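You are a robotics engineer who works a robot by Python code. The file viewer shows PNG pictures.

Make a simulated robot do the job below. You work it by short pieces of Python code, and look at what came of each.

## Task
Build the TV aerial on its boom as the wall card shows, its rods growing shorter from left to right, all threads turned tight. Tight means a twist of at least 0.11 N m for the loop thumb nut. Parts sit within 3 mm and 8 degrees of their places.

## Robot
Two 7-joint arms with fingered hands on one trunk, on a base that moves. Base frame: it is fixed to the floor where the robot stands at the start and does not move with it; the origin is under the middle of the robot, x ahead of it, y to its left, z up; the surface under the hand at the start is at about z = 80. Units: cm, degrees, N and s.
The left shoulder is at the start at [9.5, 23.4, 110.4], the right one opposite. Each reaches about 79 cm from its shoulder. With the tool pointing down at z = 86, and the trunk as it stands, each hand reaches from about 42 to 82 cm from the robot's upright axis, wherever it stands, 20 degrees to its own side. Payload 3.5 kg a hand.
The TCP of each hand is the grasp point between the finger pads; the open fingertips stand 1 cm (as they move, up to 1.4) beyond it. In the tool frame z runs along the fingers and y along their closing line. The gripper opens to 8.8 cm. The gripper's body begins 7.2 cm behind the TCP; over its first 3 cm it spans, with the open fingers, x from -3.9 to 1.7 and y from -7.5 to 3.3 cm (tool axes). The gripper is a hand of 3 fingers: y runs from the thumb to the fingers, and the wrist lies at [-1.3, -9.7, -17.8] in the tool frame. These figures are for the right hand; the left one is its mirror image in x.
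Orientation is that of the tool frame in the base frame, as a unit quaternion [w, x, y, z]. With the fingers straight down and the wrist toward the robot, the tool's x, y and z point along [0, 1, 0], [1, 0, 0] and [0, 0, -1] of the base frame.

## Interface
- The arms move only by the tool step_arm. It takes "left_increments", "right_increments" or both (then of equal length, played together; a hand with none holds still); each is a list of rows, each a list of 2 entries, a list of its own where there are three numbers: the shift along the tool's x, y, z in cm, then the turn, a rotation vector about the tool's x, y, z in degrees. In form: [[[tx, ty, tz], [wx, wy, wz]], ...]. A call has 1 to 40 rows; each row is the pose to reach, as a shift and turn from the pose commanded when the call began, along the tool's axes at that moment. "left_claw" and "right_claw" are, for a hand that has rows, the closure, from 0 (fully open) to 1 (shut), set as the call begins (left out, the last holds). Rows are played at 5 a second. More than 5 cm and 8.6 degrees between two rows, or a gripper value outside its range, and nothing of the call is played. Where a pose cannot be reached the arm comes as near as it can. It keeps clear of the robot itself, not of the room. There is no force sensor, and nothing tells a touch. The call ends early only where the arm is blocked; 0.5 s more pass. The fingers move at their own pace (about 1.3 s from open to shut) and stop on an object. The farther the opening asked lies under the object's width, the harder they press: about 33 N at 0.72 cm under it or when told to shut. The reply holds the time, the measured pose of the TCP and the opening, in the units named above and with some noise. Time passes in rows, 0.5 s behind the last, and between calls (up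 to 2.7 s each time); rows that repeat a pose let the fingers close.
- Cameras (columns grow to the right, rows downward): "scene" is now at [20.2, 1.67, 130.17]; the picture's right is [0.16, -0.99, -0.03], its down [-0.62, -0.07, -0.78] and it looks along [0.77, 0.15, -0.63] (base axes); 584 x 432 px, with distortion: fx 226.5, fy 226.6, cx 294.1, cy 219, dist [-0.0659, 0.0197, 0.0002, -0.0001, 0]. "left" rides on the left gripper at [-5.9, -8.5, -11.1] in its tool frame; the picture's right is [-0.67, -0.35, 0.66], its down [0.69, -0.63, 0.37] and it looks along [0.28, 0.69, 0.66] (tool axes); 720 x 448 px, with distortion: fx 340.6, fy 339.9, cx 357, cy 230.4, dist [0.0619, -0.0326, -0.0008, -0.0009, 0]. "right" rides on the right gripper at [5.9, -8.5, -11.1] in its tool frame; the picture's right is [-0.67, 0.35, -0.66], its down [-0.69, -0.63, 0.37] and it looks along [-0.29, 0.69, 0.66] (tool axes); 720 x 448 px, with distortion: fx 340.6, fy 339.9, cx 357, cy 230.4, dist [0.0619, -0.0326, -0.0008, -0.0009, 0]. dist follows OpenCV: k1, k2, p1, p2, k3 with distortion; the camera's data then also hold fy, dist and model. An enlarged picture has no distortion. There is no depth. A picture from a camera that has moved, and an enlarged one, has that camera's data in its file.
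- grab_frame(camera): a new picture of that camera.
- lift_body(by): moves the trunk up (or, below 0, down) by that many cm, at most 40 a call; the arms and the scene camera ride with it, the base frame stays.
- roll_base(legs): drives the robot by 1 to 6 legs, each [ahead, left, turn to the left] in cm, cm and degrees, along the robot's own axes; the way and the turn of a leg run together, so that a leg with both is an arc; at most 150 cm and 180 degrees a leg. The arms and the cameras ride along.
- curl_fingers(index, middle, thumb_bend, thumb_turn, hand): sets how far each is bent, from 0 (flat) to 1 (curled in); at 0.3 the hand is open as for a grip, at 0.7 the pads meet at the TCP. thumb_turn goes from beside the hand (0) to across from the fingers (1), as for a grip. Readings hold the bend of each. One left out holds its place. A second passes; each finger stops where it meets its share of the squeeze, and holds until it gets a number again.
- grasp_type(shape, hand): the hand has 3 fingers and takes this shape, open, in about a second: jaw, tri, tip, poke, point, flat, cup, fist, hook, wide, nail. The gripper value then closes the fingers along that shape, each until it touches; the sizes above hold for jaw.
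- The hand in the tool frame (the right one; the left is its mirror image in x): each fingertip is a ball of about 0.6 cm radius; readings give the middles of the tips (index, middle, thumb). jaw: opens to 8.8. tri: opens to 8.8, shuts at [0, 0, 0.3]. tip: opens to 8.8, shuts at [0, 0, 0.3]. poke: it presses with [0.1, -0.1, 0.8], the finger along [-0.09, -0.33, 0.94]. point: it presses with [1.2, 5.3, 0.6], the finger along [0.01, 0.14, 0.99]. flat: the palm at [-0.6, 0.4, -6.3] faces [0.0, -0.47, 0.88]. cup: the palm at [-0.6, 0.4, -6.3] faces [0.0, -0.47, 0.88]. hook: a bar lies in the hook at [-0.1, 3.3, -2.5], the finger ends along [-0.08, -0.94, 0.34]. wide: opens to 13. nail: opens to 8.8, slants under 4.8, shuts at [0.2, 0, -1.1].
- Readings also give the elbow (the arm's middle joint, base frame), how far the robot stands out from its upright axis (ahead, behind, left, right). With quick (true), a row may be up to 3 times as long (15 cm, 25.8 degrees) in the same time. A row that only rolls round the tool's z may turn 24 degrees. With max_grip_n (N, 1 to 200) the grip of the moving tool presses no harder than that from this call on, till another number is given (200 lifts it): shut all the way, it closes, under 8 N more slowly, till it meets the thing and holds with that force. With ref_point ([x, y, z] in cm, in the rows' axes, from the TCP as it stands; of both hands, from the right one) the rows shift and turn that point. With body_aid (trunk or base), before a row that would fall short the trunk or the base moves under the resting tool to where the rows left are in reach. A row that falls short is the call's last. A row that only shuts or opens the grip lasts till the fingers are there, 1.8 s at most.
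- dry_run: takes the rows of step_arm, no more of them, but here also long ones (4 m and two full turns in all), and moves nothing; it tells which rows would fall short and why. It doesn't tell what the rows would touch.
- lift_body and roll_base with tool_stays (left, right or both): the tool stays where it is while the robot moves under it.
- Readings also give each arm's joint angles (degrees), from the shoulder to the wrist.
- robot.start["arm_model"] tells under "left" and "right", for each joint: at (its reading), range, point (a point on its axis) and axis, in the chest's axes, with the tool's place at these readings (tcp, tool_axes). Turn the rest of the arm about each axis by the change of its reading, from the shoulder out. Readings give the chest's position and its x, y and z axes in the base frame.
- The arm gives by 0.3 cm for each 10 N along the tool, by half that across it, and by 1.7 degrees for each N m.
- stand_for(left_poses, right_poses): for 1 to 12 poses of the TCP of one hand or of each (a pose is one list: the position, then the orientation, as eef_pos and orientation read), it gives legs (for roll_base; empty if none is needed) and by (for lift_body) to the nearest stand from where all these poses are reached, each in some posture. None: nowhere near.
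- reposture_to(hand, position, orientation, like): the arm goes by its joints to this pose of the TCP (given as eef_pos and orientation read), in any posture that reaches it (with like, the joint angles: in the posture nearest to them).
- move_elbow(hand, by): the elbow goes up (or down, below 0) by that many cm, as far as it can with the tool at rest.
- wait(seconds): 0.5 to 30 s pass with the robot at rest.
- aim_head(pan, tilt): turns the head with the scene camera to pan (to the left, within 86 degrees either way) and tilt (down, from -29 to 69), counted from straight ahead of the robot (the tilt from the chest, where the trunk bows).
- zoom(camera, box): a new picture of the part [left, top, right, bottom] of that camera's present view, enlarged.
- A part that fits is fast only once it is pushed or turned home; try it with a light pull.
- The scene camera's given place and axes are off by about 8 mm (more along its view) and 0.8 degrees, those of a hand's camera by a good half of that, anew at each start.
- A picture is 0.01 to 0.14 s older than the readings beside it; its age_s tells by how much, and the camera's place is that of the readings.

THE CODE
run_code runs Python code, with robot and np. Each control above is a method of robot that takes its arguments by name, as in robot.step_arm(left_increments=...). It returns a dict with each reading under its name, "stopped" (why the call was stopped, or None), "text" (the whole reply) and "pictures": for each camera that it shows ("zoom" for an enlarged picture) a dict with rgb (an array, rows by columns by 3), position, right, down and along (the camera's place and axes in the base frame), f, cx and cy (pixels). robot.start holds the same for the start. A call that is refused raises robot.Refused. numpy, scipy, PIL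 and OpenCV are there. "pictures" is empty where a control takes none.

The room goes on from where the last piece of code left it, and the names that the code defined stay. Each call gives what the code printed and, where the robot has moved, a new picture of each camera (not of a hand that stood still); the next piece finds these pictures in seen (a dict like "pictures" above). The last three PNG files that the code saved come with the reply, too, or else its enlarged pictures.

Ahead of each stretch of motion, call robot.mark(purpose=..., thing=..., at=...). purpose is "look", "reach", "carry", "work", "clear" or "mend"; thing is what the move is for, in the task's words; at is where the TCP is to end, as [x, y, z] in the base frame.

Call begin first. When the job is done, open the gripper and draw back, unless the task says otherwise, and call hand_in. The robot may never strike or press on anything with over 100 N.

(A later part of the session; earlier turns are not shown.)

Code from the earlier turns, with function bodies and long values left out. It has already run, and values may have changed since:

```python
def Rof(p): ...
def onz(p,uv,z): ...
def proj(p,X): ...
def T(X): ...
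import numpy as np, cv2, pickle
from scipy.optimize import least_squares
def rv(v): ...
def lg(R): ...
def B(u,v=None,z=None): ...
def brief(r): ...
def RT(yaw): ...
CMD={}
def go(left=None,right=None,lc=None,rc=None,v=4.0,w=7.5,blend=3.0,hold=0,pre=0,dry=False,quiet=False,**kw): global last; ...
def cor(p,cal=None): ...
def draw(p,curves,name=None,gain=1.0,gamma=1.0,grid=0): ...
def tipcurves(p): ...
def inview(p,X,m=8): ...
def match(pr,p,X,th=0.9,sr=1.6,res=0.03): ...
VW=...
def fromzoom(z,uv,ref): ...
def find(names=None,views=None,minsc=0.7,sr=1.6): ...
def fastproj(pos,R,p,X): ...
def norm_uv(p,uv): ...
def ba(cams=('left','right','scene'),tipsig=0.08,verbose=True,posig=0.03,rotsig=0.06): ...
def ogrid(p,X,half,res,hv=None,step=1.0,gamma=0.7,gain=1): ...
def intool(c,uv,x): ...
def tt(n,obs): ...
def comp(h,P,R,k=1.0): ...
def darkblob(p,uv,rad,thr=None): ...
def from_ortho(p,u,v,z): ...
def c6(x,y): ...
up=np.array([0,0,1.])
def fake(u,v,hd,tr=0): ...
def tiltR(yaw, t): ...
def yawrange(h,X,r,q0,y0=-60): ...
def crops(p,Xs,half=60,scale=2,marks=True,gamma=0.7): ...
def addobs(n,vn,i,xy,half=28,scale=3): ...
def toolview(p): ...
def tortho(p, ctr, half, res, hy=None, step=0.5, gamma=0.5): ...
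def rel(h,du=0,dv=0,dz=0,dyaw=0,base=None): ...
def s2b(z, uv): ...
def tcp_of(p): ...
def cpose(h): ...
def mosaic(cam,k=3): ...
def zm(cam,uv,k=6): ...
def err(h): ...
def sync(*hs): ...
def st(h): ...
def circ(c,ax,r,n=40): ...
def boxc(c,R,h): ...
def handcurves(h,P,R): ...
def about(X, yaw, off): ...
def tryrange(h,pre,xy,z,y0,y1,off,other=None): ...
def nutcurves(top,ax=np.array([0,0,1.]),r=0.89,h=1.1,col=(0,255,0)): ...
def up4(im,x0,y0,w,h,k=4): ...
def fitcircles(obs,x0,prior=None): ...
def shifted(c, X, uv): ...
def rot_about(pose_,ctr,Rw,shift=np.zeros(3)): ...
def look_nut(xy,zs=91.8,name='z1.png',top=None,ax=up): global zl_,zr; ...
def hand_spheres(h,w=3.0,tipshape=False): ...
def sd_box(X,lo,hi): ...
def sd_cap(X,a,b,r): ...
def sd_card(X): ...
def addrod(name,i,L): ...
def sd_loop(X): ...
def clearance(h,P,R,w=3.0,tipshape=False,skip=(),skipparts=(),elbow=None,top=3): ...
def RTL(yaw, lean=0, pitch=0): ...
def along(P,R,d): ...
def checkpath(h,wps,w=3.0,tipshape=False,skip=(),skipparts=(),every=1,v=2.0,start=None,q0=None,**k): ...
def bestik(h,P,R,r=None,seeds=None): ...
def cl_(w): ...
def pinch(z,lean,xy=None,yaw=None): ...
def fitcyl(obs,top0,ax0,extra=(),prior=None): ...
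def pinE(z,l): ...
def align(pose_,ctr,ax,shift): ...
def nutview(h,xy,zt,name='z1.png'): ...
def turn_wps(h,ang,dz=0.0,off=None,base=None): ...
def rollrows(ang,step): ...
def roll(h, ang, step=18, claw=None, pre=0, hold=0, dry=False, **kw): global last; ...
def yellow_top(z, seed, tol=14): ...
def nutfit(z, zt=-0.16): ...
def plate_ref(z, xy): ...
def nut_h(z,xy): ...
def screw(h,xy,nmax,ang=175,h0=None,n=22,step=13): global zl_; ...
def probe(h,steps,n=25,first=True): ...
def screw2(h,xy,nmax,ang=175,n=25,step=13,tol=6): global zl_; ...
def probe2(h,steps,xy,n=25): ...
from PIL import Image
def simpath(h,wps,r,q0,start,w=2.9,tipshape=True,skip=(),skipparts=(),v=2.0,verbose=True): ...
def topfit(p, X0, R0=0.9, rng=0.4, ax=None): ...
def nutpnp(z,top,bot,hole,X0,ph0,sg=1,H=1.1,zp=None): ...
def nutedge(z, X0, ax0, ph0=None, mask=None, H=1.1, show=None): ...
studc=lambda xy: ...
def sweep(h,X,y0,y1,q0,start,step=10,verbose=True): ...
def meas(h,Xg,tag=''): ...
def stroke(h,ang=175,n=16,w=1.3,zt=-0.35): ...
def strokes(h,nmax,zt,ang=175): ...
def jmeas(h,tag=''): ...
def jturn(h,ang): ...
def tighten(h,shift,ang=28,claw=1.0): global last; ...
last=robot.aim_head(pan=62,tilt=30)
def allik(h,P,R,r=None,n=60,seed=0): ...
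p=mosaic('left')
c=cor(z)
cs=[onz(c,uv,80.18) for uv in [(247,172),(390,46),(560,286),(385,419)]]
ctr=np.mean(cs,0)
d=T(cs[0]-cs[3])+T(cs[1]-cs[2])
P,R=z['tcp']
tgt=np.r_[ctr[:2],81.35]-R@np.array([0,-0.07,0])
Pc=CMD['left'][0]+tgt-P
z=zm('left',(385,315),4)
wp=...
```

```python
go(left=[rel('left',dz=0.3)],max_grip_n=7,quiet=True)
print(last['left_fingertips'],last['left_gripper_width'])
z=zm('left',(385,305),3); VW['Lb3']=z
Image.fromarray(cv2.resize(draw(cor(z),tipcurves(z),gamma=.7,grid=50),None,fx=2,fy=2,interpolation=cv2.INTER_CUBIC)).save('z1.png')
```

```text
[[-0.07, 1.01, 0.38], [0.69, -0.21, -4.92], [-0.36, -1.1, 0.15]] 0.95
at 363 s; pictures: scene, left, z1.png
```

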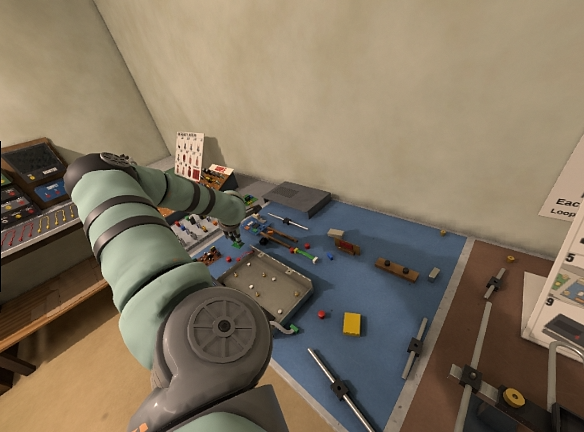

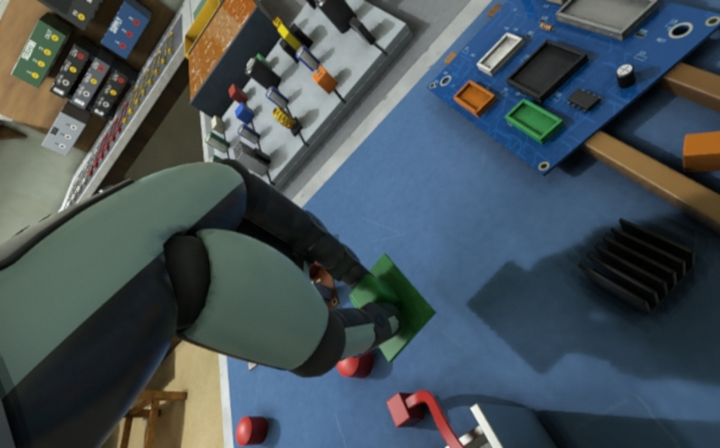

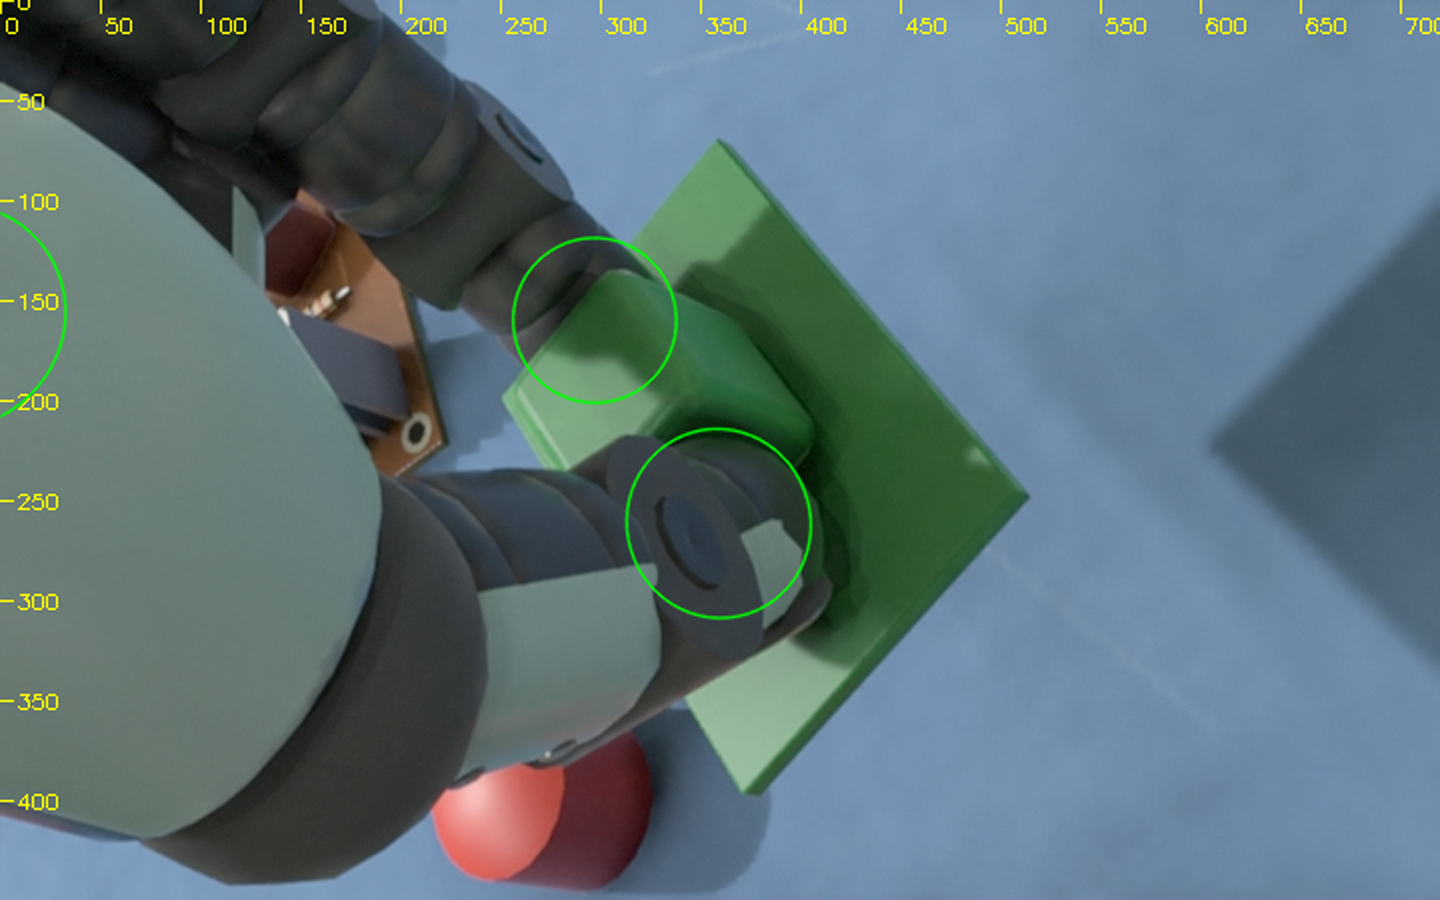

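```python
def boxedges(lo,hi):
    import itertools
    Cn=np.array(list(itertools.product(*zip(lo,hi)))); return [(Cn[i],Cn[j]) for i in range(8) for j in range(i+1,8) if (Cn[i]!=Cn[j]).sum()==1]
def pnp_tool(z,pts,uv,x0,prior=None):
    c=toolview(z); pts=np.array(pts,float); uv=np.array(uv,float)
    s=least_squares(lambda x:np.r_[(proj(c,x[:3]+pts@rv(x[3:]).T)-uv).ravel(),prior(x) if prior else []],x0,x_scale=[.1]*3+[3]*3)
    return s.x,s.fun.round(1)
BW,BL=1.39,1.98
# board frame: x across, y along, z down (as the tool); origin at the plate's top centre
pts=[(-BW,BL,0),(-BW,-BL,0),(BW,-BL,0),(BW,BL,0),(-BW,-BL,0.18),(BW,-BL,0.18)]
x,e=pnp_tool(z,pts,[(359.5,70),(506,244),(372,395),(251,198),(514,248),(380,397)],[0,0,1.1,0,0,0]); print(x,e)
def boardcurves(z,x):
    P,R=z['tcp']; f=lambda q:P+R@(x[:3]+rv(x[3:])@q)
    return [(np.array([f(a),f(b)]),(255,0,255)) for a,b in boxedges((-BW,-BL,0),(BW,BL,.18))+boxedges((-.62,-.66,-1.34),(.62,.66,0))]
Image.fromarray(cv2.resize(draw(cor(z),boardcurves(z,x),gamma=.7,grid=50),None,fx=2,fy=2,interpolation=cv2.INTER_CUBIC)).save('z1.png')
```

```text
[-0.22  0.02  1.21  1.6  -1.12 -8.5 ] [-0.8 -0.5  0.8  0.7 -0.5 -0.2  0.8  0.8  0.1 -0.3 -0.4 -0.5]
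at 363 s; pictures: z1.png
```

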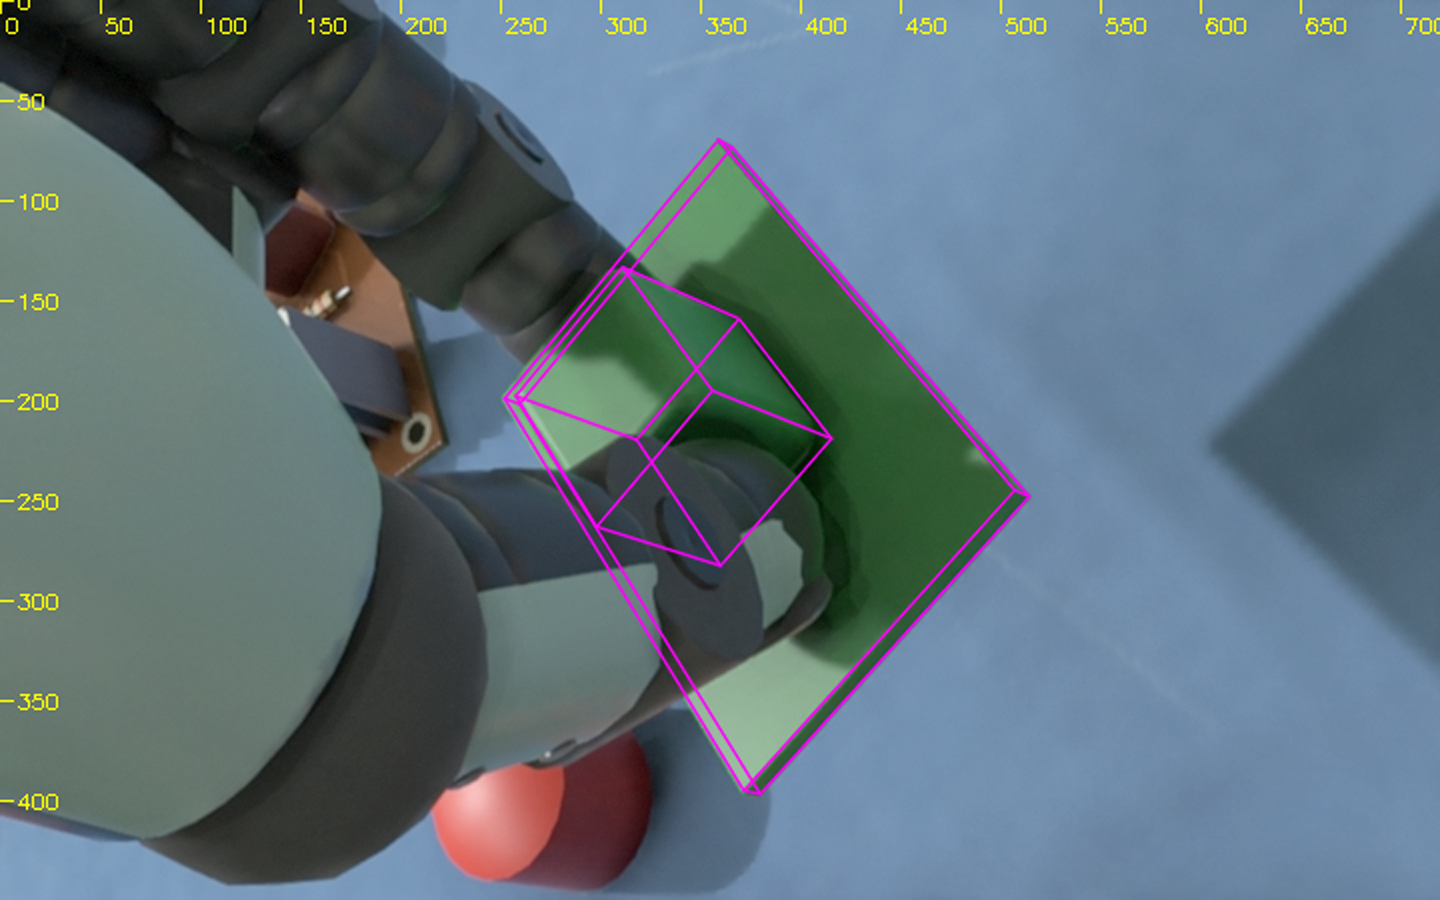

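```python
BX=x.copy()
def pose_for(Xobj,Robj,x):
    R=Robj@rv(x[3:]).T; return (Xobj-R@x[:3],R)
Ph,Rh=pose_for(B(60.85,-32.73,91.85),RT(0),BX); print(T(Ph),lg(Rh@RT(0).T))
wp=[(B(63,41,91),RT(86)),(B(73,20,98),RT(35)),(B(70,-10,98),RT(-8)),(Ph+up*3,Rh),(Ph,Rh)]
go(left=wp,dry=True,v=3.5,w=7)
last=robot.aim_head(pan=-10,tilt=30)
go(left=wp,v=3.5,w=7)
print(last['left_fingertips'])
z=zm('left',(395,310),2.5); VW['Lb4']=z
boxc=lambda:[(np.array([B(*a),B(*b)]),(0,255,255)) for a,b in boxedges((60.85-2.375,-32.73-1.775,89.88),(60.85+2.375,-32.73+1.775,91.08))]
Image.fromarray(cv2.resize(draw(cor(z),boardcurves(z,BX)+boxc(),gamma=.5,grid=50),None,fx=2,fy=2,interpolation=cv2.INTER_CUBIC)).save('z1.png')
Image.fromarray(cv2.resize(draw(cor(z),[],gamma=.5,grid=50),None,fx=2,fy=2,interpolation=cv2.INTER_CUBIC)).save('z2.png')
```

```text
[ 60.83 -32.54  93.07] [ 1.49 -1.25 -8.5 ]
rows 28 every row is in reach
left fingertips at the last pose, as now bent (base frame): [[68.1, -15.7, 92.9], [66.7, -15.1, 98.2], [66.0, -16.1, 93.1]]
t=370.5 stop=None
 left: T=[ 60.48 -32.75  93.31] rot=[ 1.6 -1.5 -8.4] w=0.96 q=[109, 37, -82, 129, 110, -128, 170] elb=[ 67.  -8. 117.]
 right: T=[ 53.02 -63.06 101.06] rot=[  0.1  -0.4 -60.2] w=2.76 q=[131, 92, -106, 137, -139, 109, -106] elb=[ 24. -73. 124.]
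 base T=[ 21.54 -20.78] hd=-4.4 chest=[ 24.91 -21.97 109.37] cx=[0.9748, -0.0755, -0.2101] travel=[-17.6, 27.9] out=[47.8, 25.7, 34.0, 55.5]
  err left [-0.35 -0.22  0.24] [ 0.08 -0.26  0.07]
[[-0.1, 0.97, 0.24], [0.69, -0.21, -4.92], [-0.13, -1.22, 0.14]]
at 371 s; pictures: scene, left, z1.png, z2.png
```

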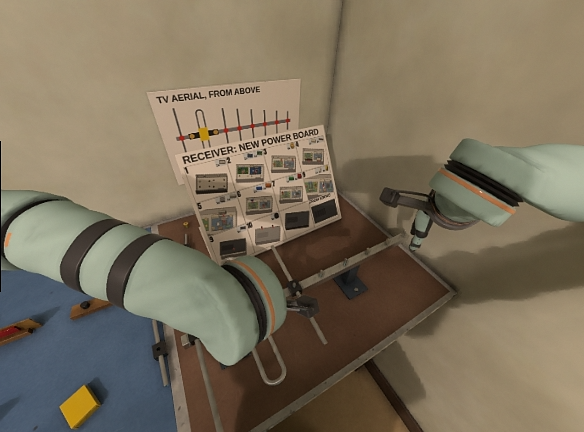

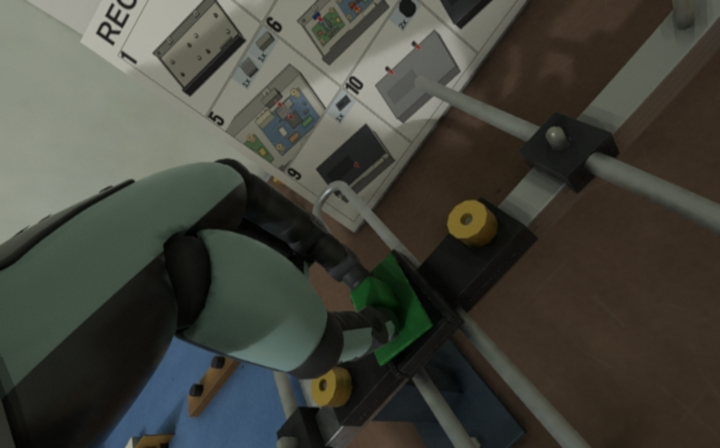

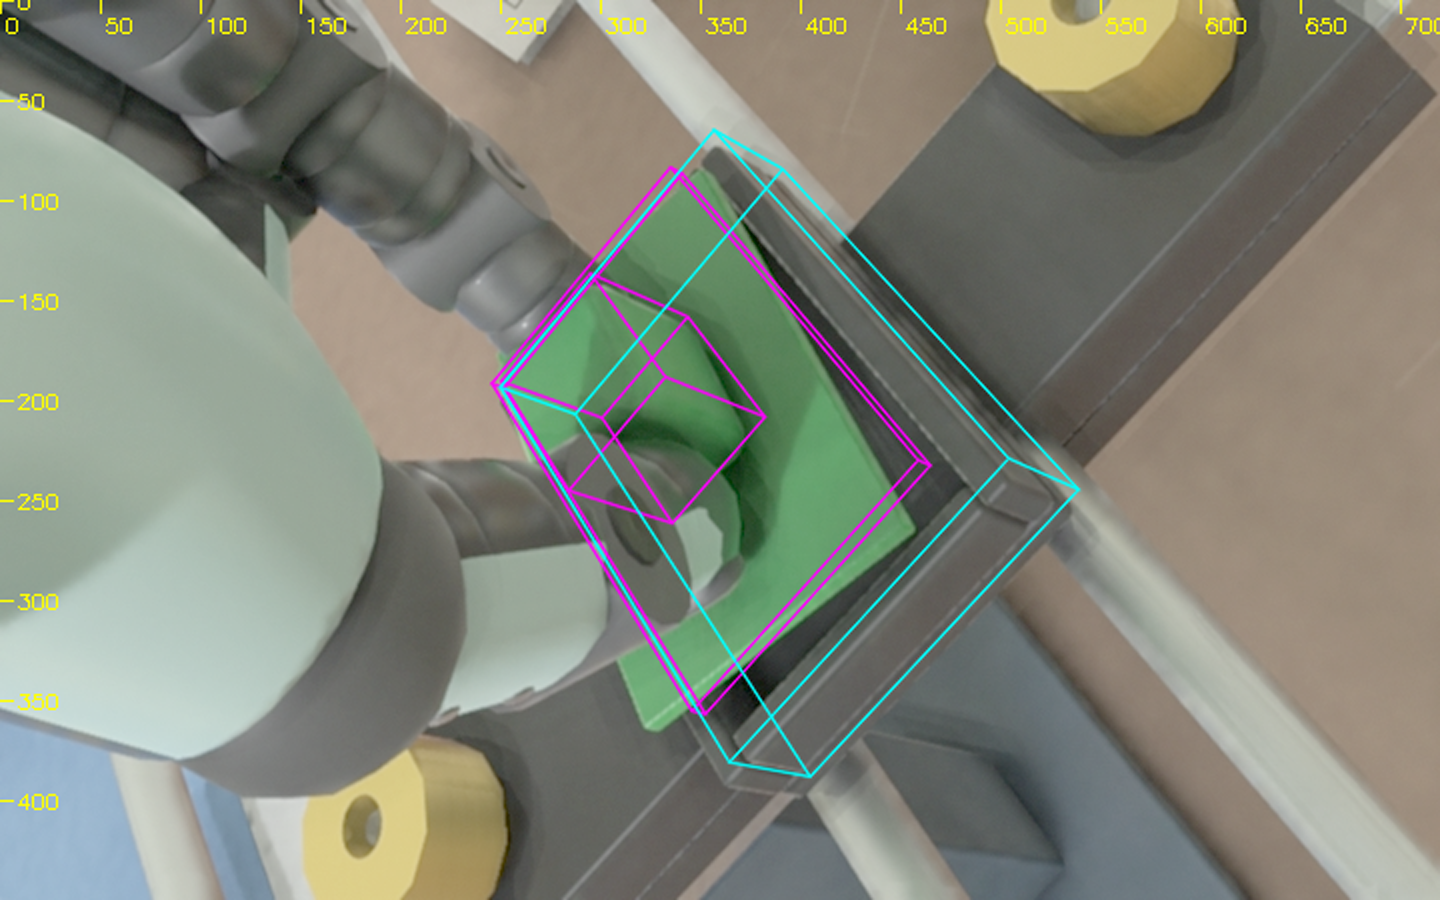

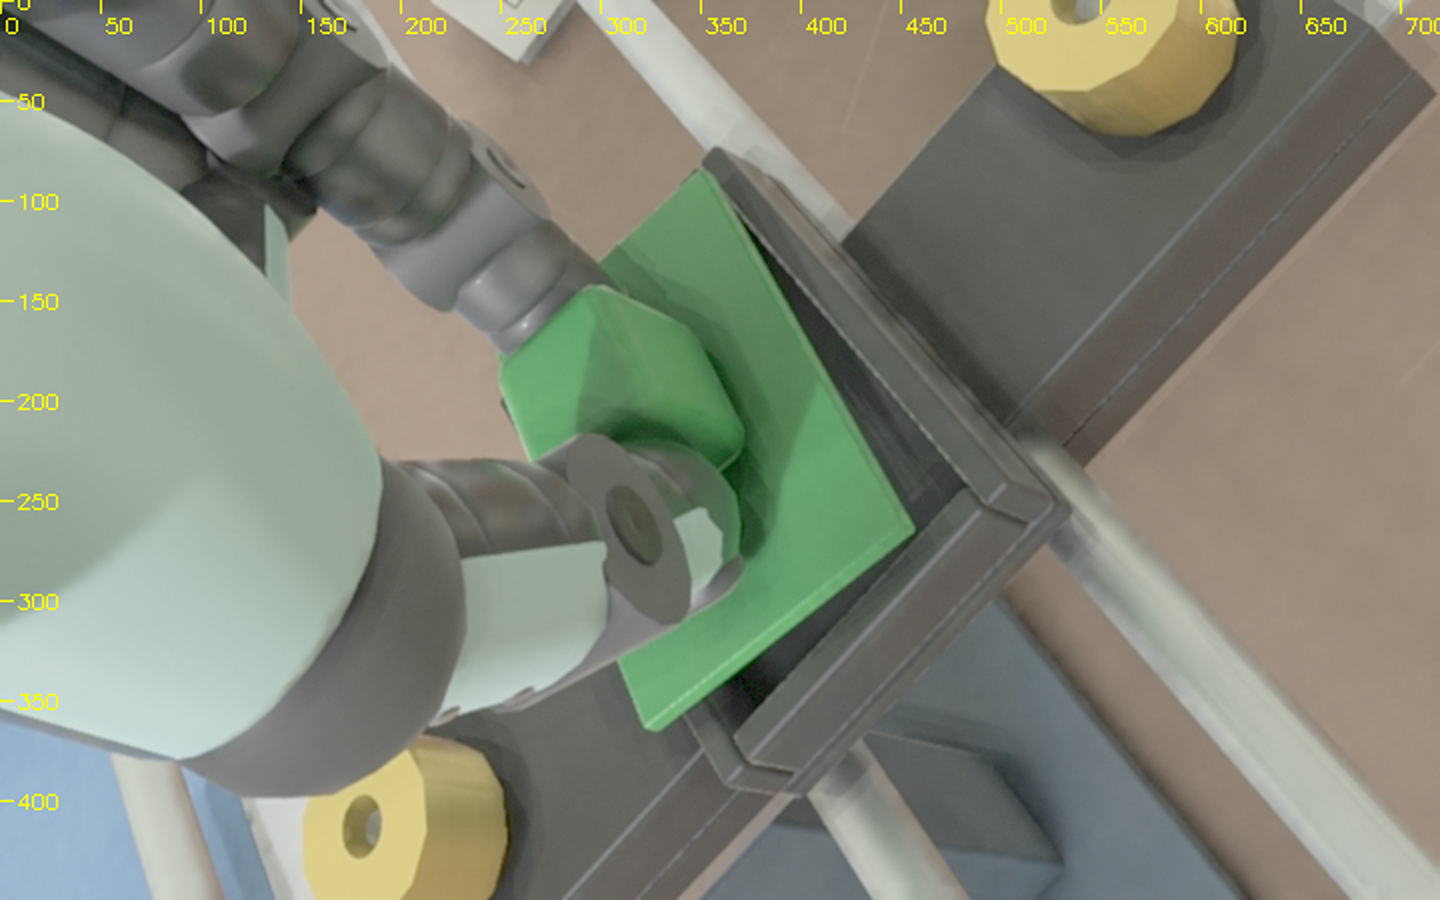

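```python
def edgefit(z,segs,x0,free=range(6),sc=(.03,.03,.03,1.5,1.5,1.5),n=14,blur=1.0,world=False,prior=None):
    # segs: visible 3D segments in the object's frame; pose x in the tool frame (or base frame if world)
    from scipy.optimize import minimize
    c=cor(z) if world else toolview(z); im=255*(np.asarray(z['rgb']).astype(np.float32)/255)**0.6; im=cv2.GaussianBlur(im,(0,0),blur)
    gx=cv2.Sobel(im,cv2.CV_32F,1,0); gy=cv2.Sobel(im,cv2.CV_32F,0,1); Rc=Rof(c); o=c['position']
    S=np.array(segs,float); free=list(free); sc=np.array(sc)[free]
    def pr(X): q=(X-o)@Rc; return np.c_[q[:,0]/q[:,2]*c['f']+c['cx'],q[:,1]/q[:,2]*c['f']+c['cy']]
    def full(y): x=np.array(x0,float); x[free]=y*sc; return x
    def score(y):
        x=full(y); Rm=rv(x[3:]); A=pr(x[:3]+S[:,0]@Rm.T); Bq=pr(x[:3]+S[:,1]@Rm.T); t=np.linspace(.04,.96,n)[None,:,None]
        Pp=(A[:,None]*(1-t)+Bq[:,None]*t).astype(np.float32); d=Bq-A; L=np.linalg.norm(d,axis=1); nn=np.c_[d[:,1],-d[:,0]]/L[:,None]
        g=cv2.remap(gx,Pp[...,0],Pp[...,1],cv2.INTER_LINEAR)*nn[:,0,None,None]+cv2.remap(gy,Pp[...,0],Pp[...,1],cv2.INTER_LINEAR)*nn[:,1,None,None]
        return -(np.sqrt(np.linalg.norm(g,axis=2)).mean(1)*np.sqrt(L)).sum()/np.sqrt(L).sum()+(prior(x) if prior else 0)
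    y=np.array(x0,float)[free]/sc
    for s_ in (1,1,.4): r=minimize(score,y,method='Nelder-Mead',options=dict(initial_simplex=np.vstack([y,y+np.eye(len(y))*s_]),xatol=.02,fatol=1e-3)); y=r.x
    return full(y),-r.fun
def segcurves(z,segs,x,col=(255,0,255)):
    P,R=z['tcp']; return [(np.array([P+R@(x[:3]+rv(x[3:])@np.array(q,float)) for q in s]),col) for s in segs]
def big(z,cur,name,gamma=.5,k=2): Image.fromarray(cv2.resize(draw(cor(z),cur,gamma=gamma,grid=50),None,fx=k,fy=k,interpolation=cv2.INTER_CUBIC)).save(name)
def bigc(z,cur,name,gamma=.5,k=2):
    q=dict(cor(z)); q['rgb']=cv2.resize(np.asarray(z['rgb']),None,fx=k,fy=k,interpolation=cv2.INTER_CUBIC); q['f']*=k; q['cx']=(q['cx']+.5)*k-.5; q['cy']=(q['cy']+.5)*k-.5
    if 'fy' in q: q['fy']=q['f']
    draw(q,cur,name,gamma=gamma)
t_=0.18
BSEG=[((-BW,BL,0),(-BW,-BL,0)),((-BW,BL,t_),(-BW,-BL,t_)),((-BW,-BL,0),(BW,-BL,0)),((-BW,-BL,t_),(BW,-BL,t_)),((-BW,BL,0),(-0.1,BL,0)),((BW,-BL,0),(BW,-1.35,0))]
x,e=pnp_tool(z,[(-BW,BL,0),(-BW,-BL,0),(BW,-BL,0),(-BW,-BL,t_),(BW,-BL,t_),(-.62,.66,-1.34),(.62,.66,-1.34)],[(351,84),(451,260),(321,361),(457,266),(327,365),(299,141),(246,180)],[0,0,1.2,0,0,0]); print(x,e)
BX,s=edgefit(z,BSEG,x); print(BX,s)
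# box rim: frame as the board's at yaw 0 (x = left, y = away, z = down), origin at the rim's centre
bo,bl,wt=1.775,2.375,0.28
P,R=z['tcp']
c=cor(z)
for n,uv in [('outer BR',(358,74)),('outer FR',(511,260)),('outer FL',(364,391)),('inner FR',(484,244)),('inner FL',(367,368))]: print(n,T(onz(c,uv,91.08)))
bigc(z,segcurves(z,BSEG,BX),'z1.png')
Image.fromarray(ogrid(c,B(60.85,-32.73,91.08),3.2,0.007,step=.5,gamma=.45)).save('z2.png')
print(T(P+R@BX[:3]),lg(R@rv(BX[3:])@RT(0).T))
```

```text
[-0.19 -0.12  1.05  1.92  0.88  0.82] [-0.6 -1.2 -0.3  1.5 -1.3  1.4 -0.3 -1.9 -0.5 -0.9  0.9 -2.8  2.3  3.9]
[-0.2  -0.16  1.05  2.12 -0.2   0.8 ] 11.83940212629299
outer BR [ 63.03 -34.4   91.08]
outer FR [ 58.03 -34.25  91.08]
outer FL [ 58.35 -30.85  91.08]
inner FR [ 58.55 -34.09  91.08]
inner FL [ 58.59 -31.13  91.08]
[ 60.28 -32.75  92.23] [ 0.93  0.76 -9.15]
at 371 s; pictures: z1.png, z2.png
```

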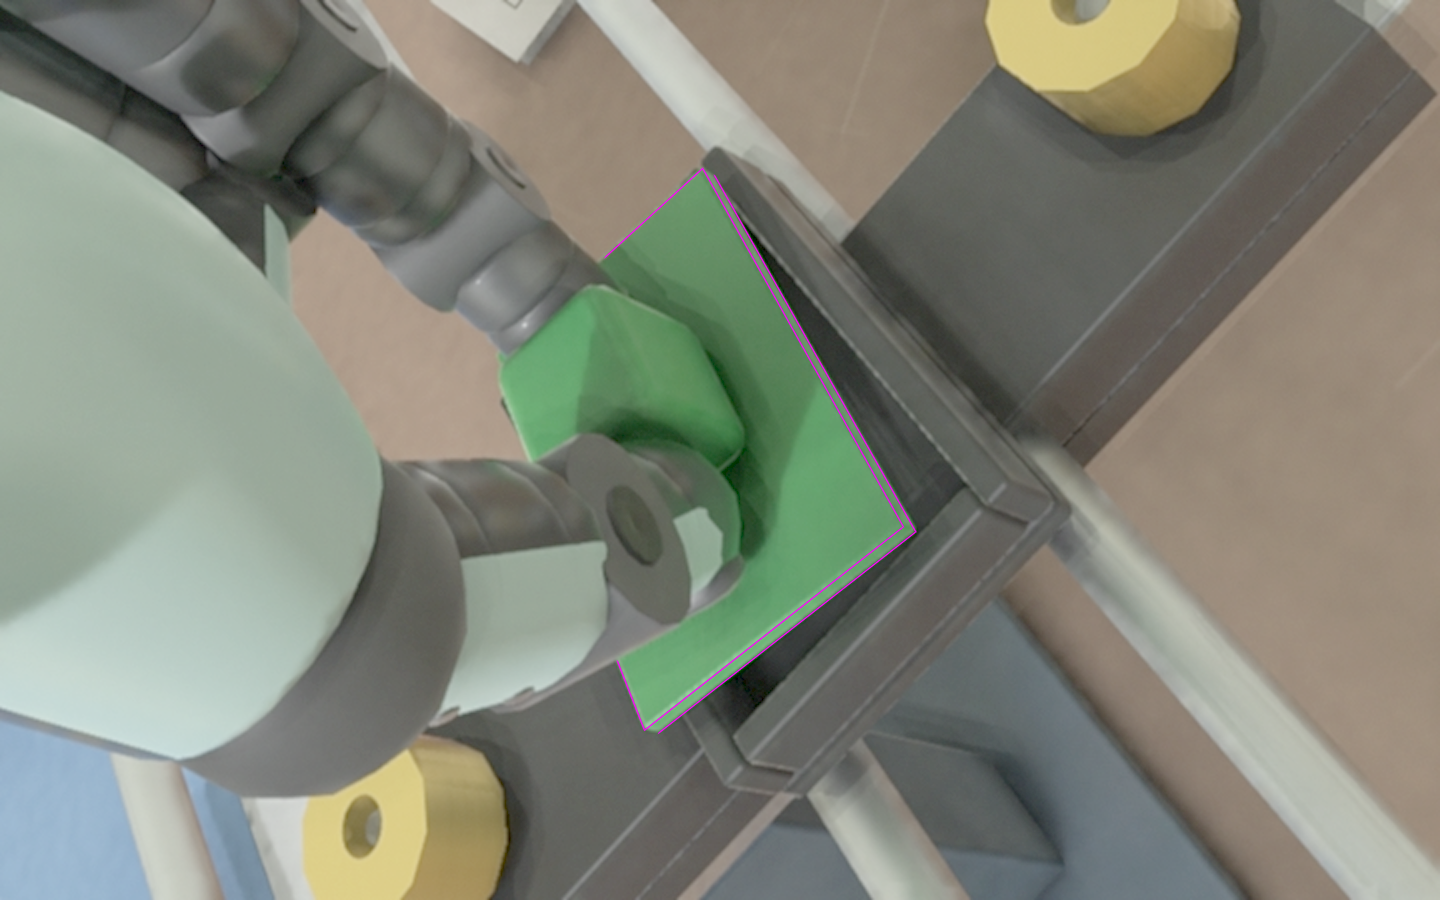

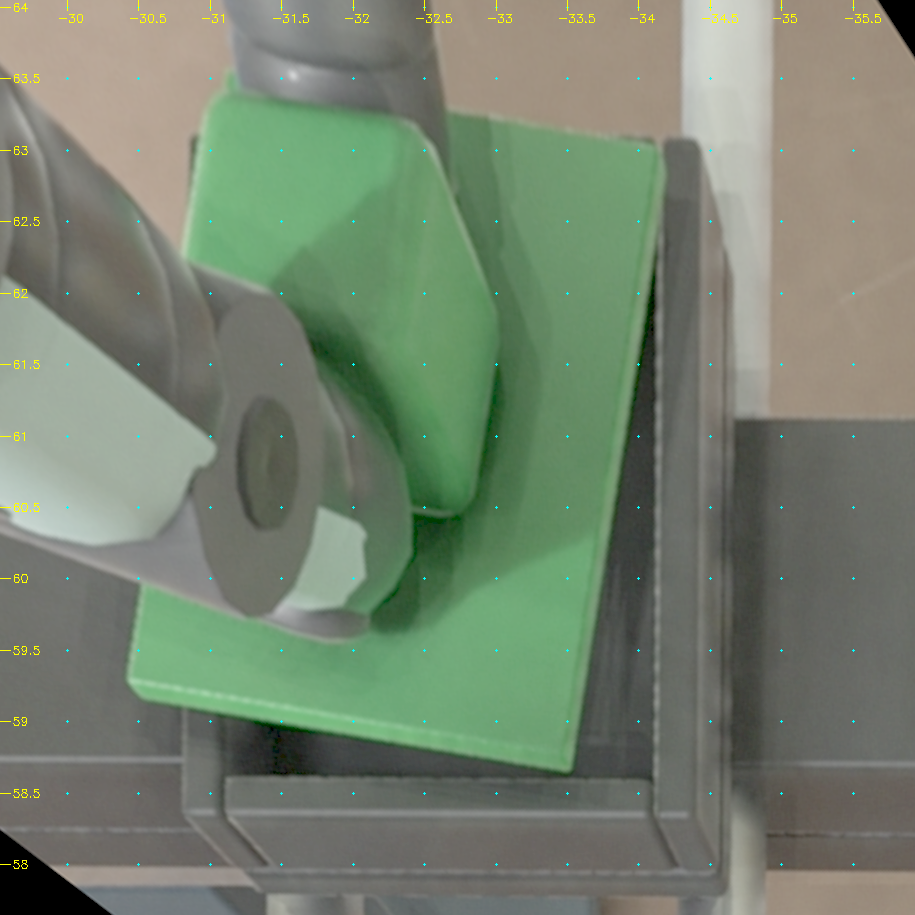

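```python
def correct(h,z,x,Xt,Rt,k=1.0):
    # move so that the held object (pose x in the tool) gets to (Xt,Rt) as seen in picture z
    P,R=z['tcp']; Xo=P+R@x[:3]; Ro=R@rv(x[3:]); dR=rv(k*lg(Rt@Ro.T)); Pc,Rc=CMD[h]
    Xoc=Pc+Rc@x[:3]; Rn=dR@Rc; return (Xoc+(Xt-Xo)-Rn@x[:3],Rn)
tg=correct('left',z,BX,B(60.72,-32.62,91.5),RT(-0.4)); print(T(tg[0]),lg(tg[1]@RT(0).T))
go(left=[tg],dry=True,w=3)
go(left=[tg],w=3,v=1)
print(last['left_fingertips'])
z=zm('left',(395,310),2.5); VW['Lb5']=z
BX,s=edgefit(z,BSEG,BX); print(BX,s); P,R=z['tcp']; print(T(P+R@BX[:3]),lg(R@rv(BX[3:])@RT(0).T))
bigc(z,segcurves(z,BSEG,BX),'z1.png')
Image.fromarray(ogrid(cor(z),B(60.85,-32.73,91.08),3.2,0.007,step=.5,gamma=.45)).save('z2.png')
```

```text
[ 61.24 -32.37  92.34] [ 0.71 -1.96  0.27]
rows 5 every row is in reach
left fingertips at the last pose, as now bent (base frame): [[68.4, -15.3, 92.3], [66.9, -14.9, 97.5], [66.3, -15.8, 92.3]]
t=372.6 stop=None
 left: T=[ 61.03 -32.37  92.4 ] rot=[ 0.8 -1.8  0.4] w=0.96 q=[124, 35, -97, 126, 108, -109, 173] elb=[ 65. -10. 123.]
 right: T=[ 53.02 -63.07 101.05] rot=[  0.1  -0.4 -60.1] w=2.76 q=[131, 92, -106, 137, -139, 108, -105] elb=[ 25. -73. 124.]
 base T=[ 21.54 -20.78] hd=-4.4 chest=[ 24.87 -21.93 109.65] cx=[0.9754, -0.0756, -0.207] travel=[-17.6, 27.9] out=[47.8, 25.7, 31.9, 55.5]
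  err left [-0.21 -0.    0.06] [0.09 0.18 0.1 ]
[[-0.1, 0.97, 0.24], [0.69, -0.21, -4.92], [-0.13, -1.22, 0.14]]
[-0.21 -0.18  1.02  2.55  0.26  0.58] 12.981385425688137
[ 60.86 -32.63  91.57] [ 0.28  0.65 -0.28]
at 373 s; pictures: scene, left, z1.png, z2.png
```

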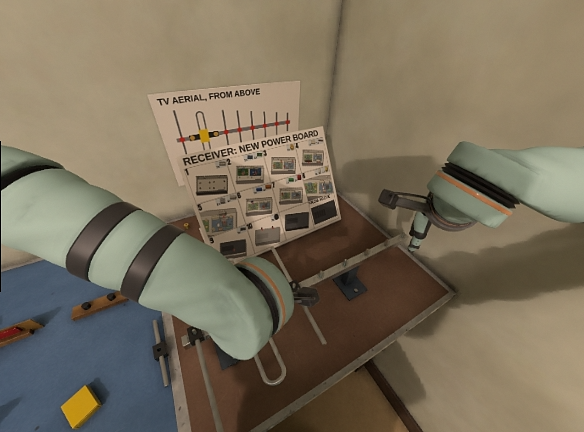

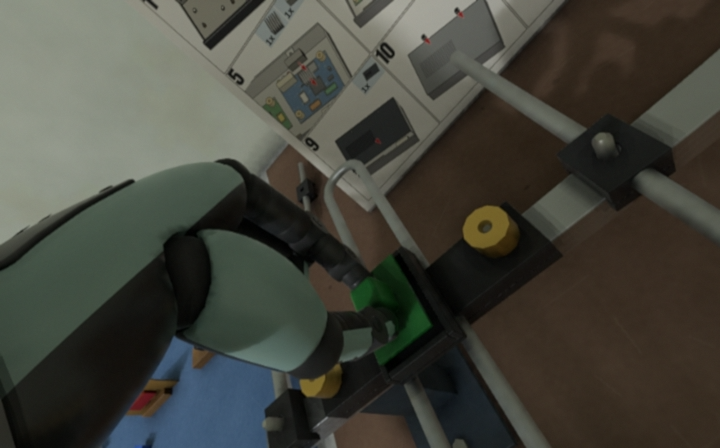

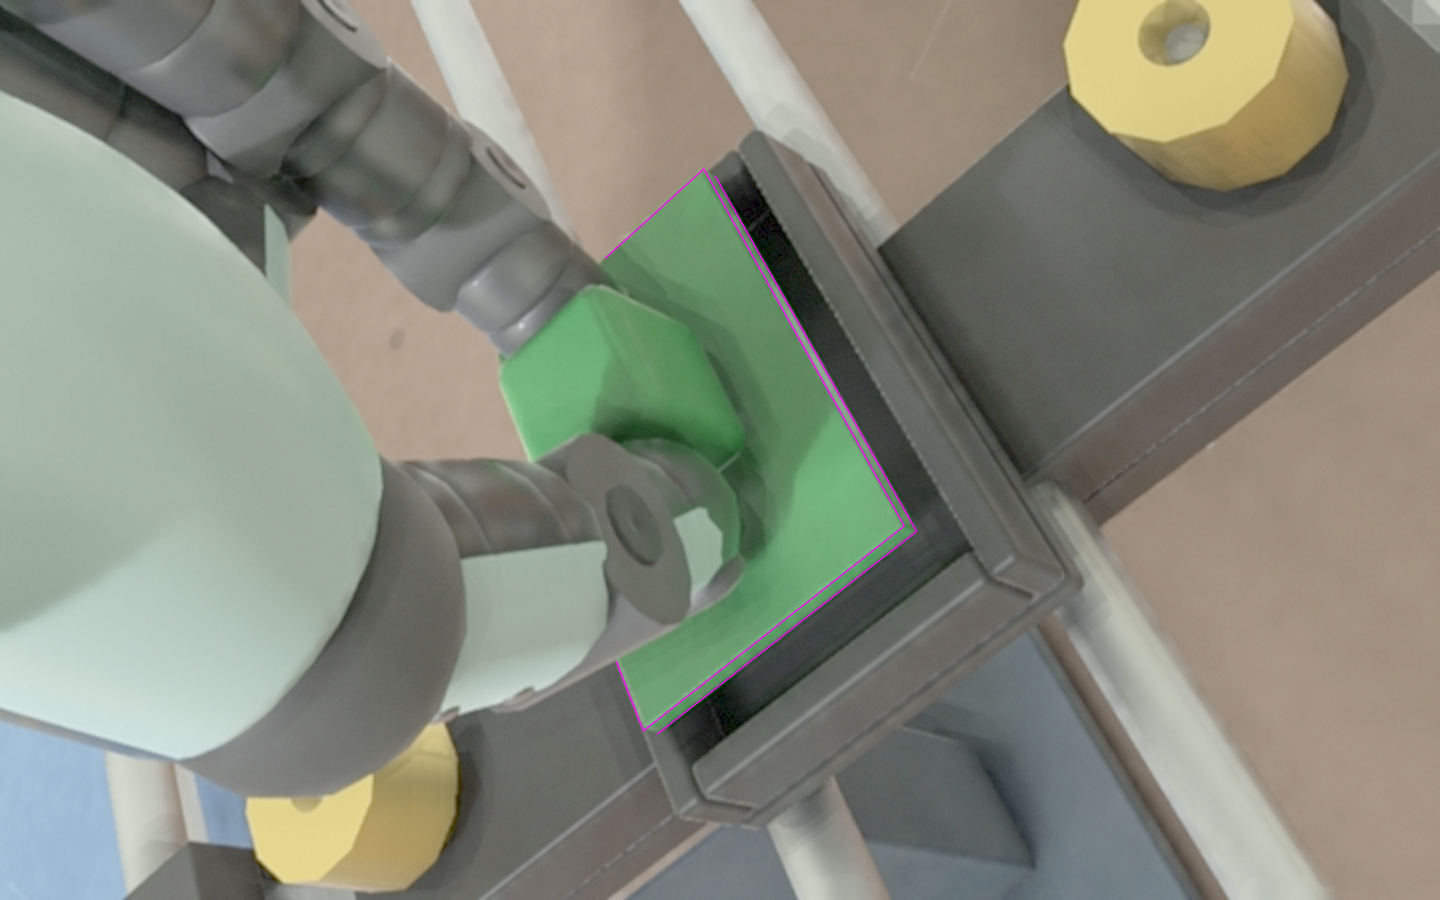

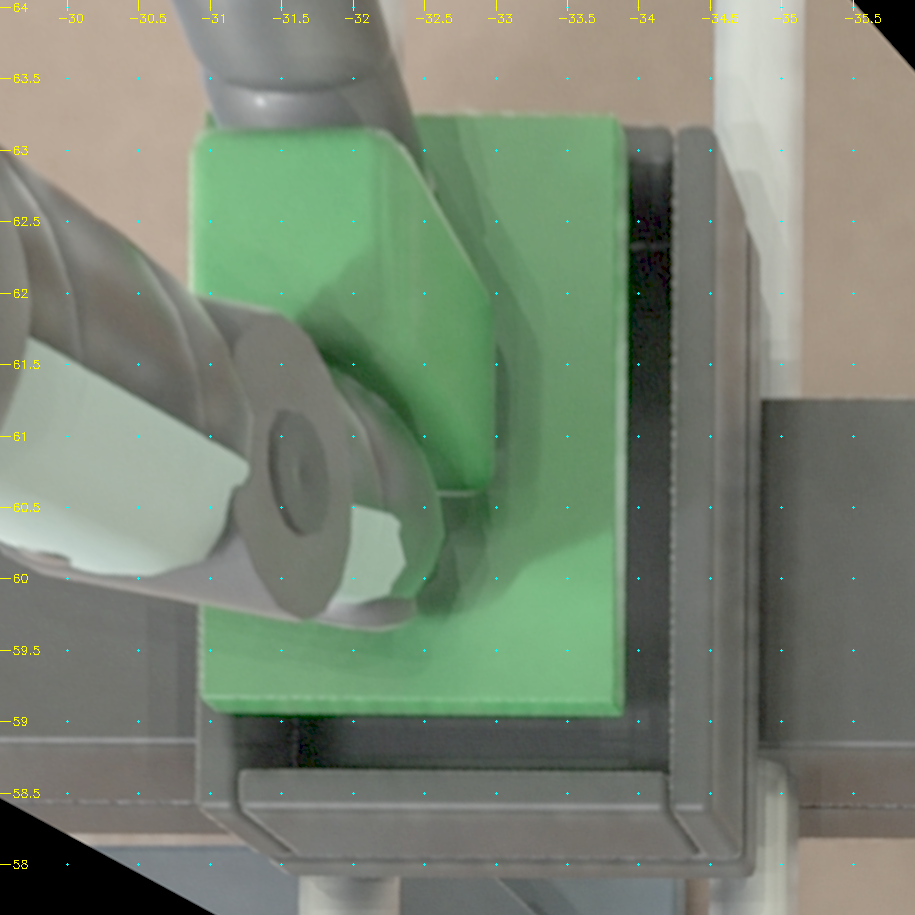

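```python
go(left=[rel('left',-0.08,-0.09,-0.12),rel('left',-0.08,-0.09,-0.8)],v=0.4,blend=0.05,quiet=True)
print(last['left_fingertips'],T(err('left')[0]))
z=zm('left',(395,310),2.5); VW['Lb6']=z
x,s=edgefit(z,BSEG,BX); print(x,s); P,R=z['tcp']; print(T(P+R@x[:3]),lg(R@rv(x[3:])@RT(0).T))
bigc(z,segcurves(z,BSEG,BX),'z1.png')
```

```text
[[-0.1, 0.97, 0.24], [0.69, -0.21, -4.92], [-0.13, -1.22, 0.14]] [-0.1  -0.04  0.73]
[-0.14 -0.14  0.91  0.93  1.67  0.63] 12.64566814651261
[ 60.96 -32.64  91.36] [ 2.06 -0.76 -0.29]
at 374 s; pictures: scene, z1.png
```

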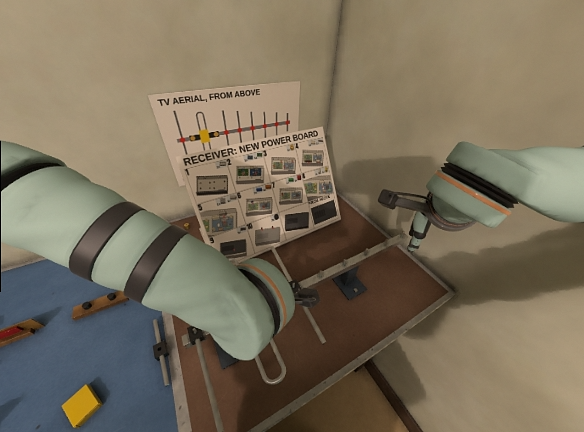

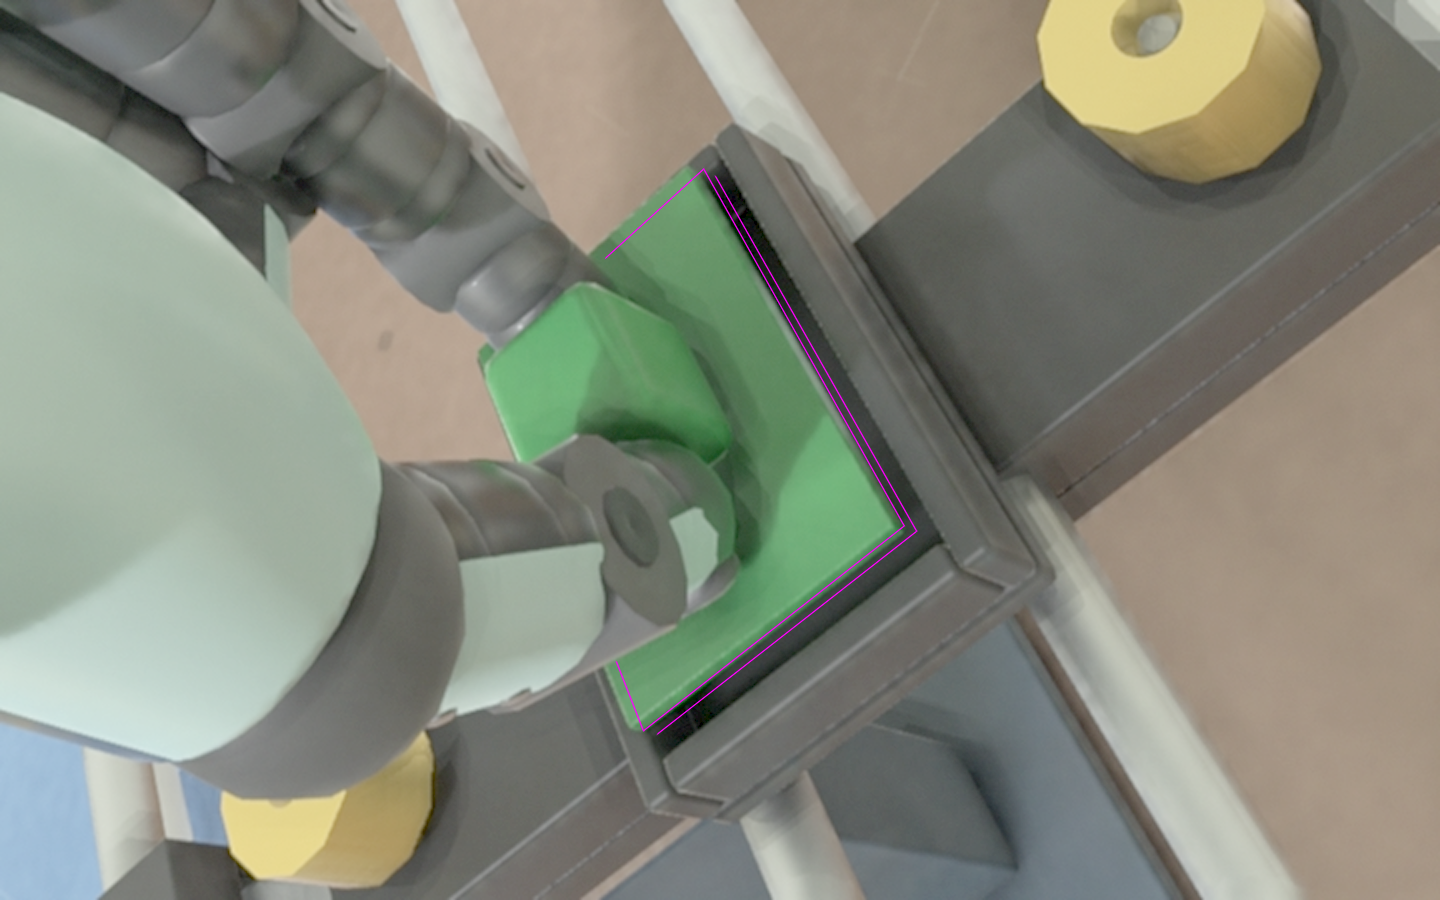

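```python
Image.fromarray(ogrid(cor(z),B(60.85,-32.73,91.08),3.2,0.007,step=.5,gamma=.45)).save('z2.png')
print(lg(err('left')[1]))
```

```text
[-0.03 -0.14  0.03]
at 374 s; pictures: z2.png
```

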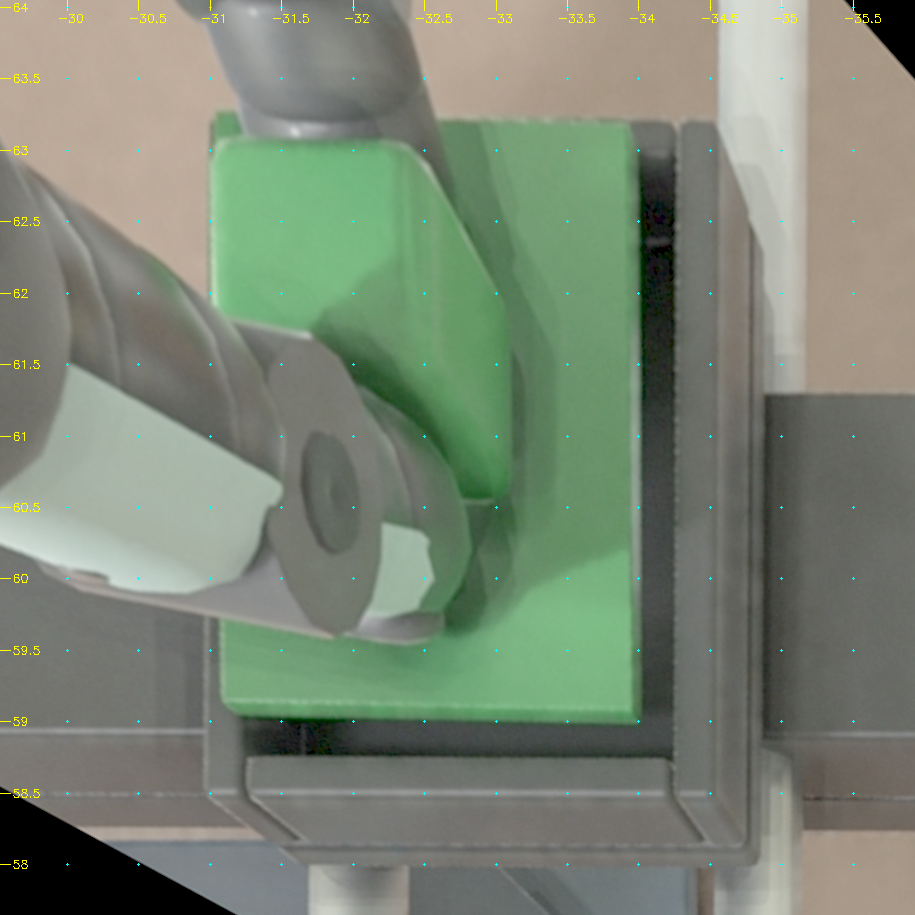

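```python
robot.mark(purpose='mend',thing='green board',at=[float(x) for x in B(60.85,-32.73,91.3)])
go(left=[rel('left',0,0,0.55),rel('left',-0.12,-0.13,0.66)],v=0.5,blend=0.05,quiet=True)
print(last['left_fingertips'],T(err('left')[0]))
z=zm('left',(395,310),2.5); VW['Lb6']=z
x,s=edgefit(z,BSEG,BX); print(x,s); P,R=z['tcp']; print(T(P+R@x[:3]),lg(R@rv(x[3:])@RT(0).T))
Image.fromarray(ogrid(cor(z),B(60.85,-32.73,91.08),3.2,0.007,step=.5,gamma=.45)).save('z2.png')
```

```text
[[-0.1, 0.97, 0.24], [0.69, -0.21, -4.92], [-0.13, -1.22, 0.14]] [-0.16 -0.08  0.28]
[-0.2  -0.16  1.01  1.65  0.18  0.44] 12.538906677399828
[ 60.76 -32.86  91.46] [ 0.53 -0.13 -0.12]
at 375 s; pictures: scene, z2.png
```

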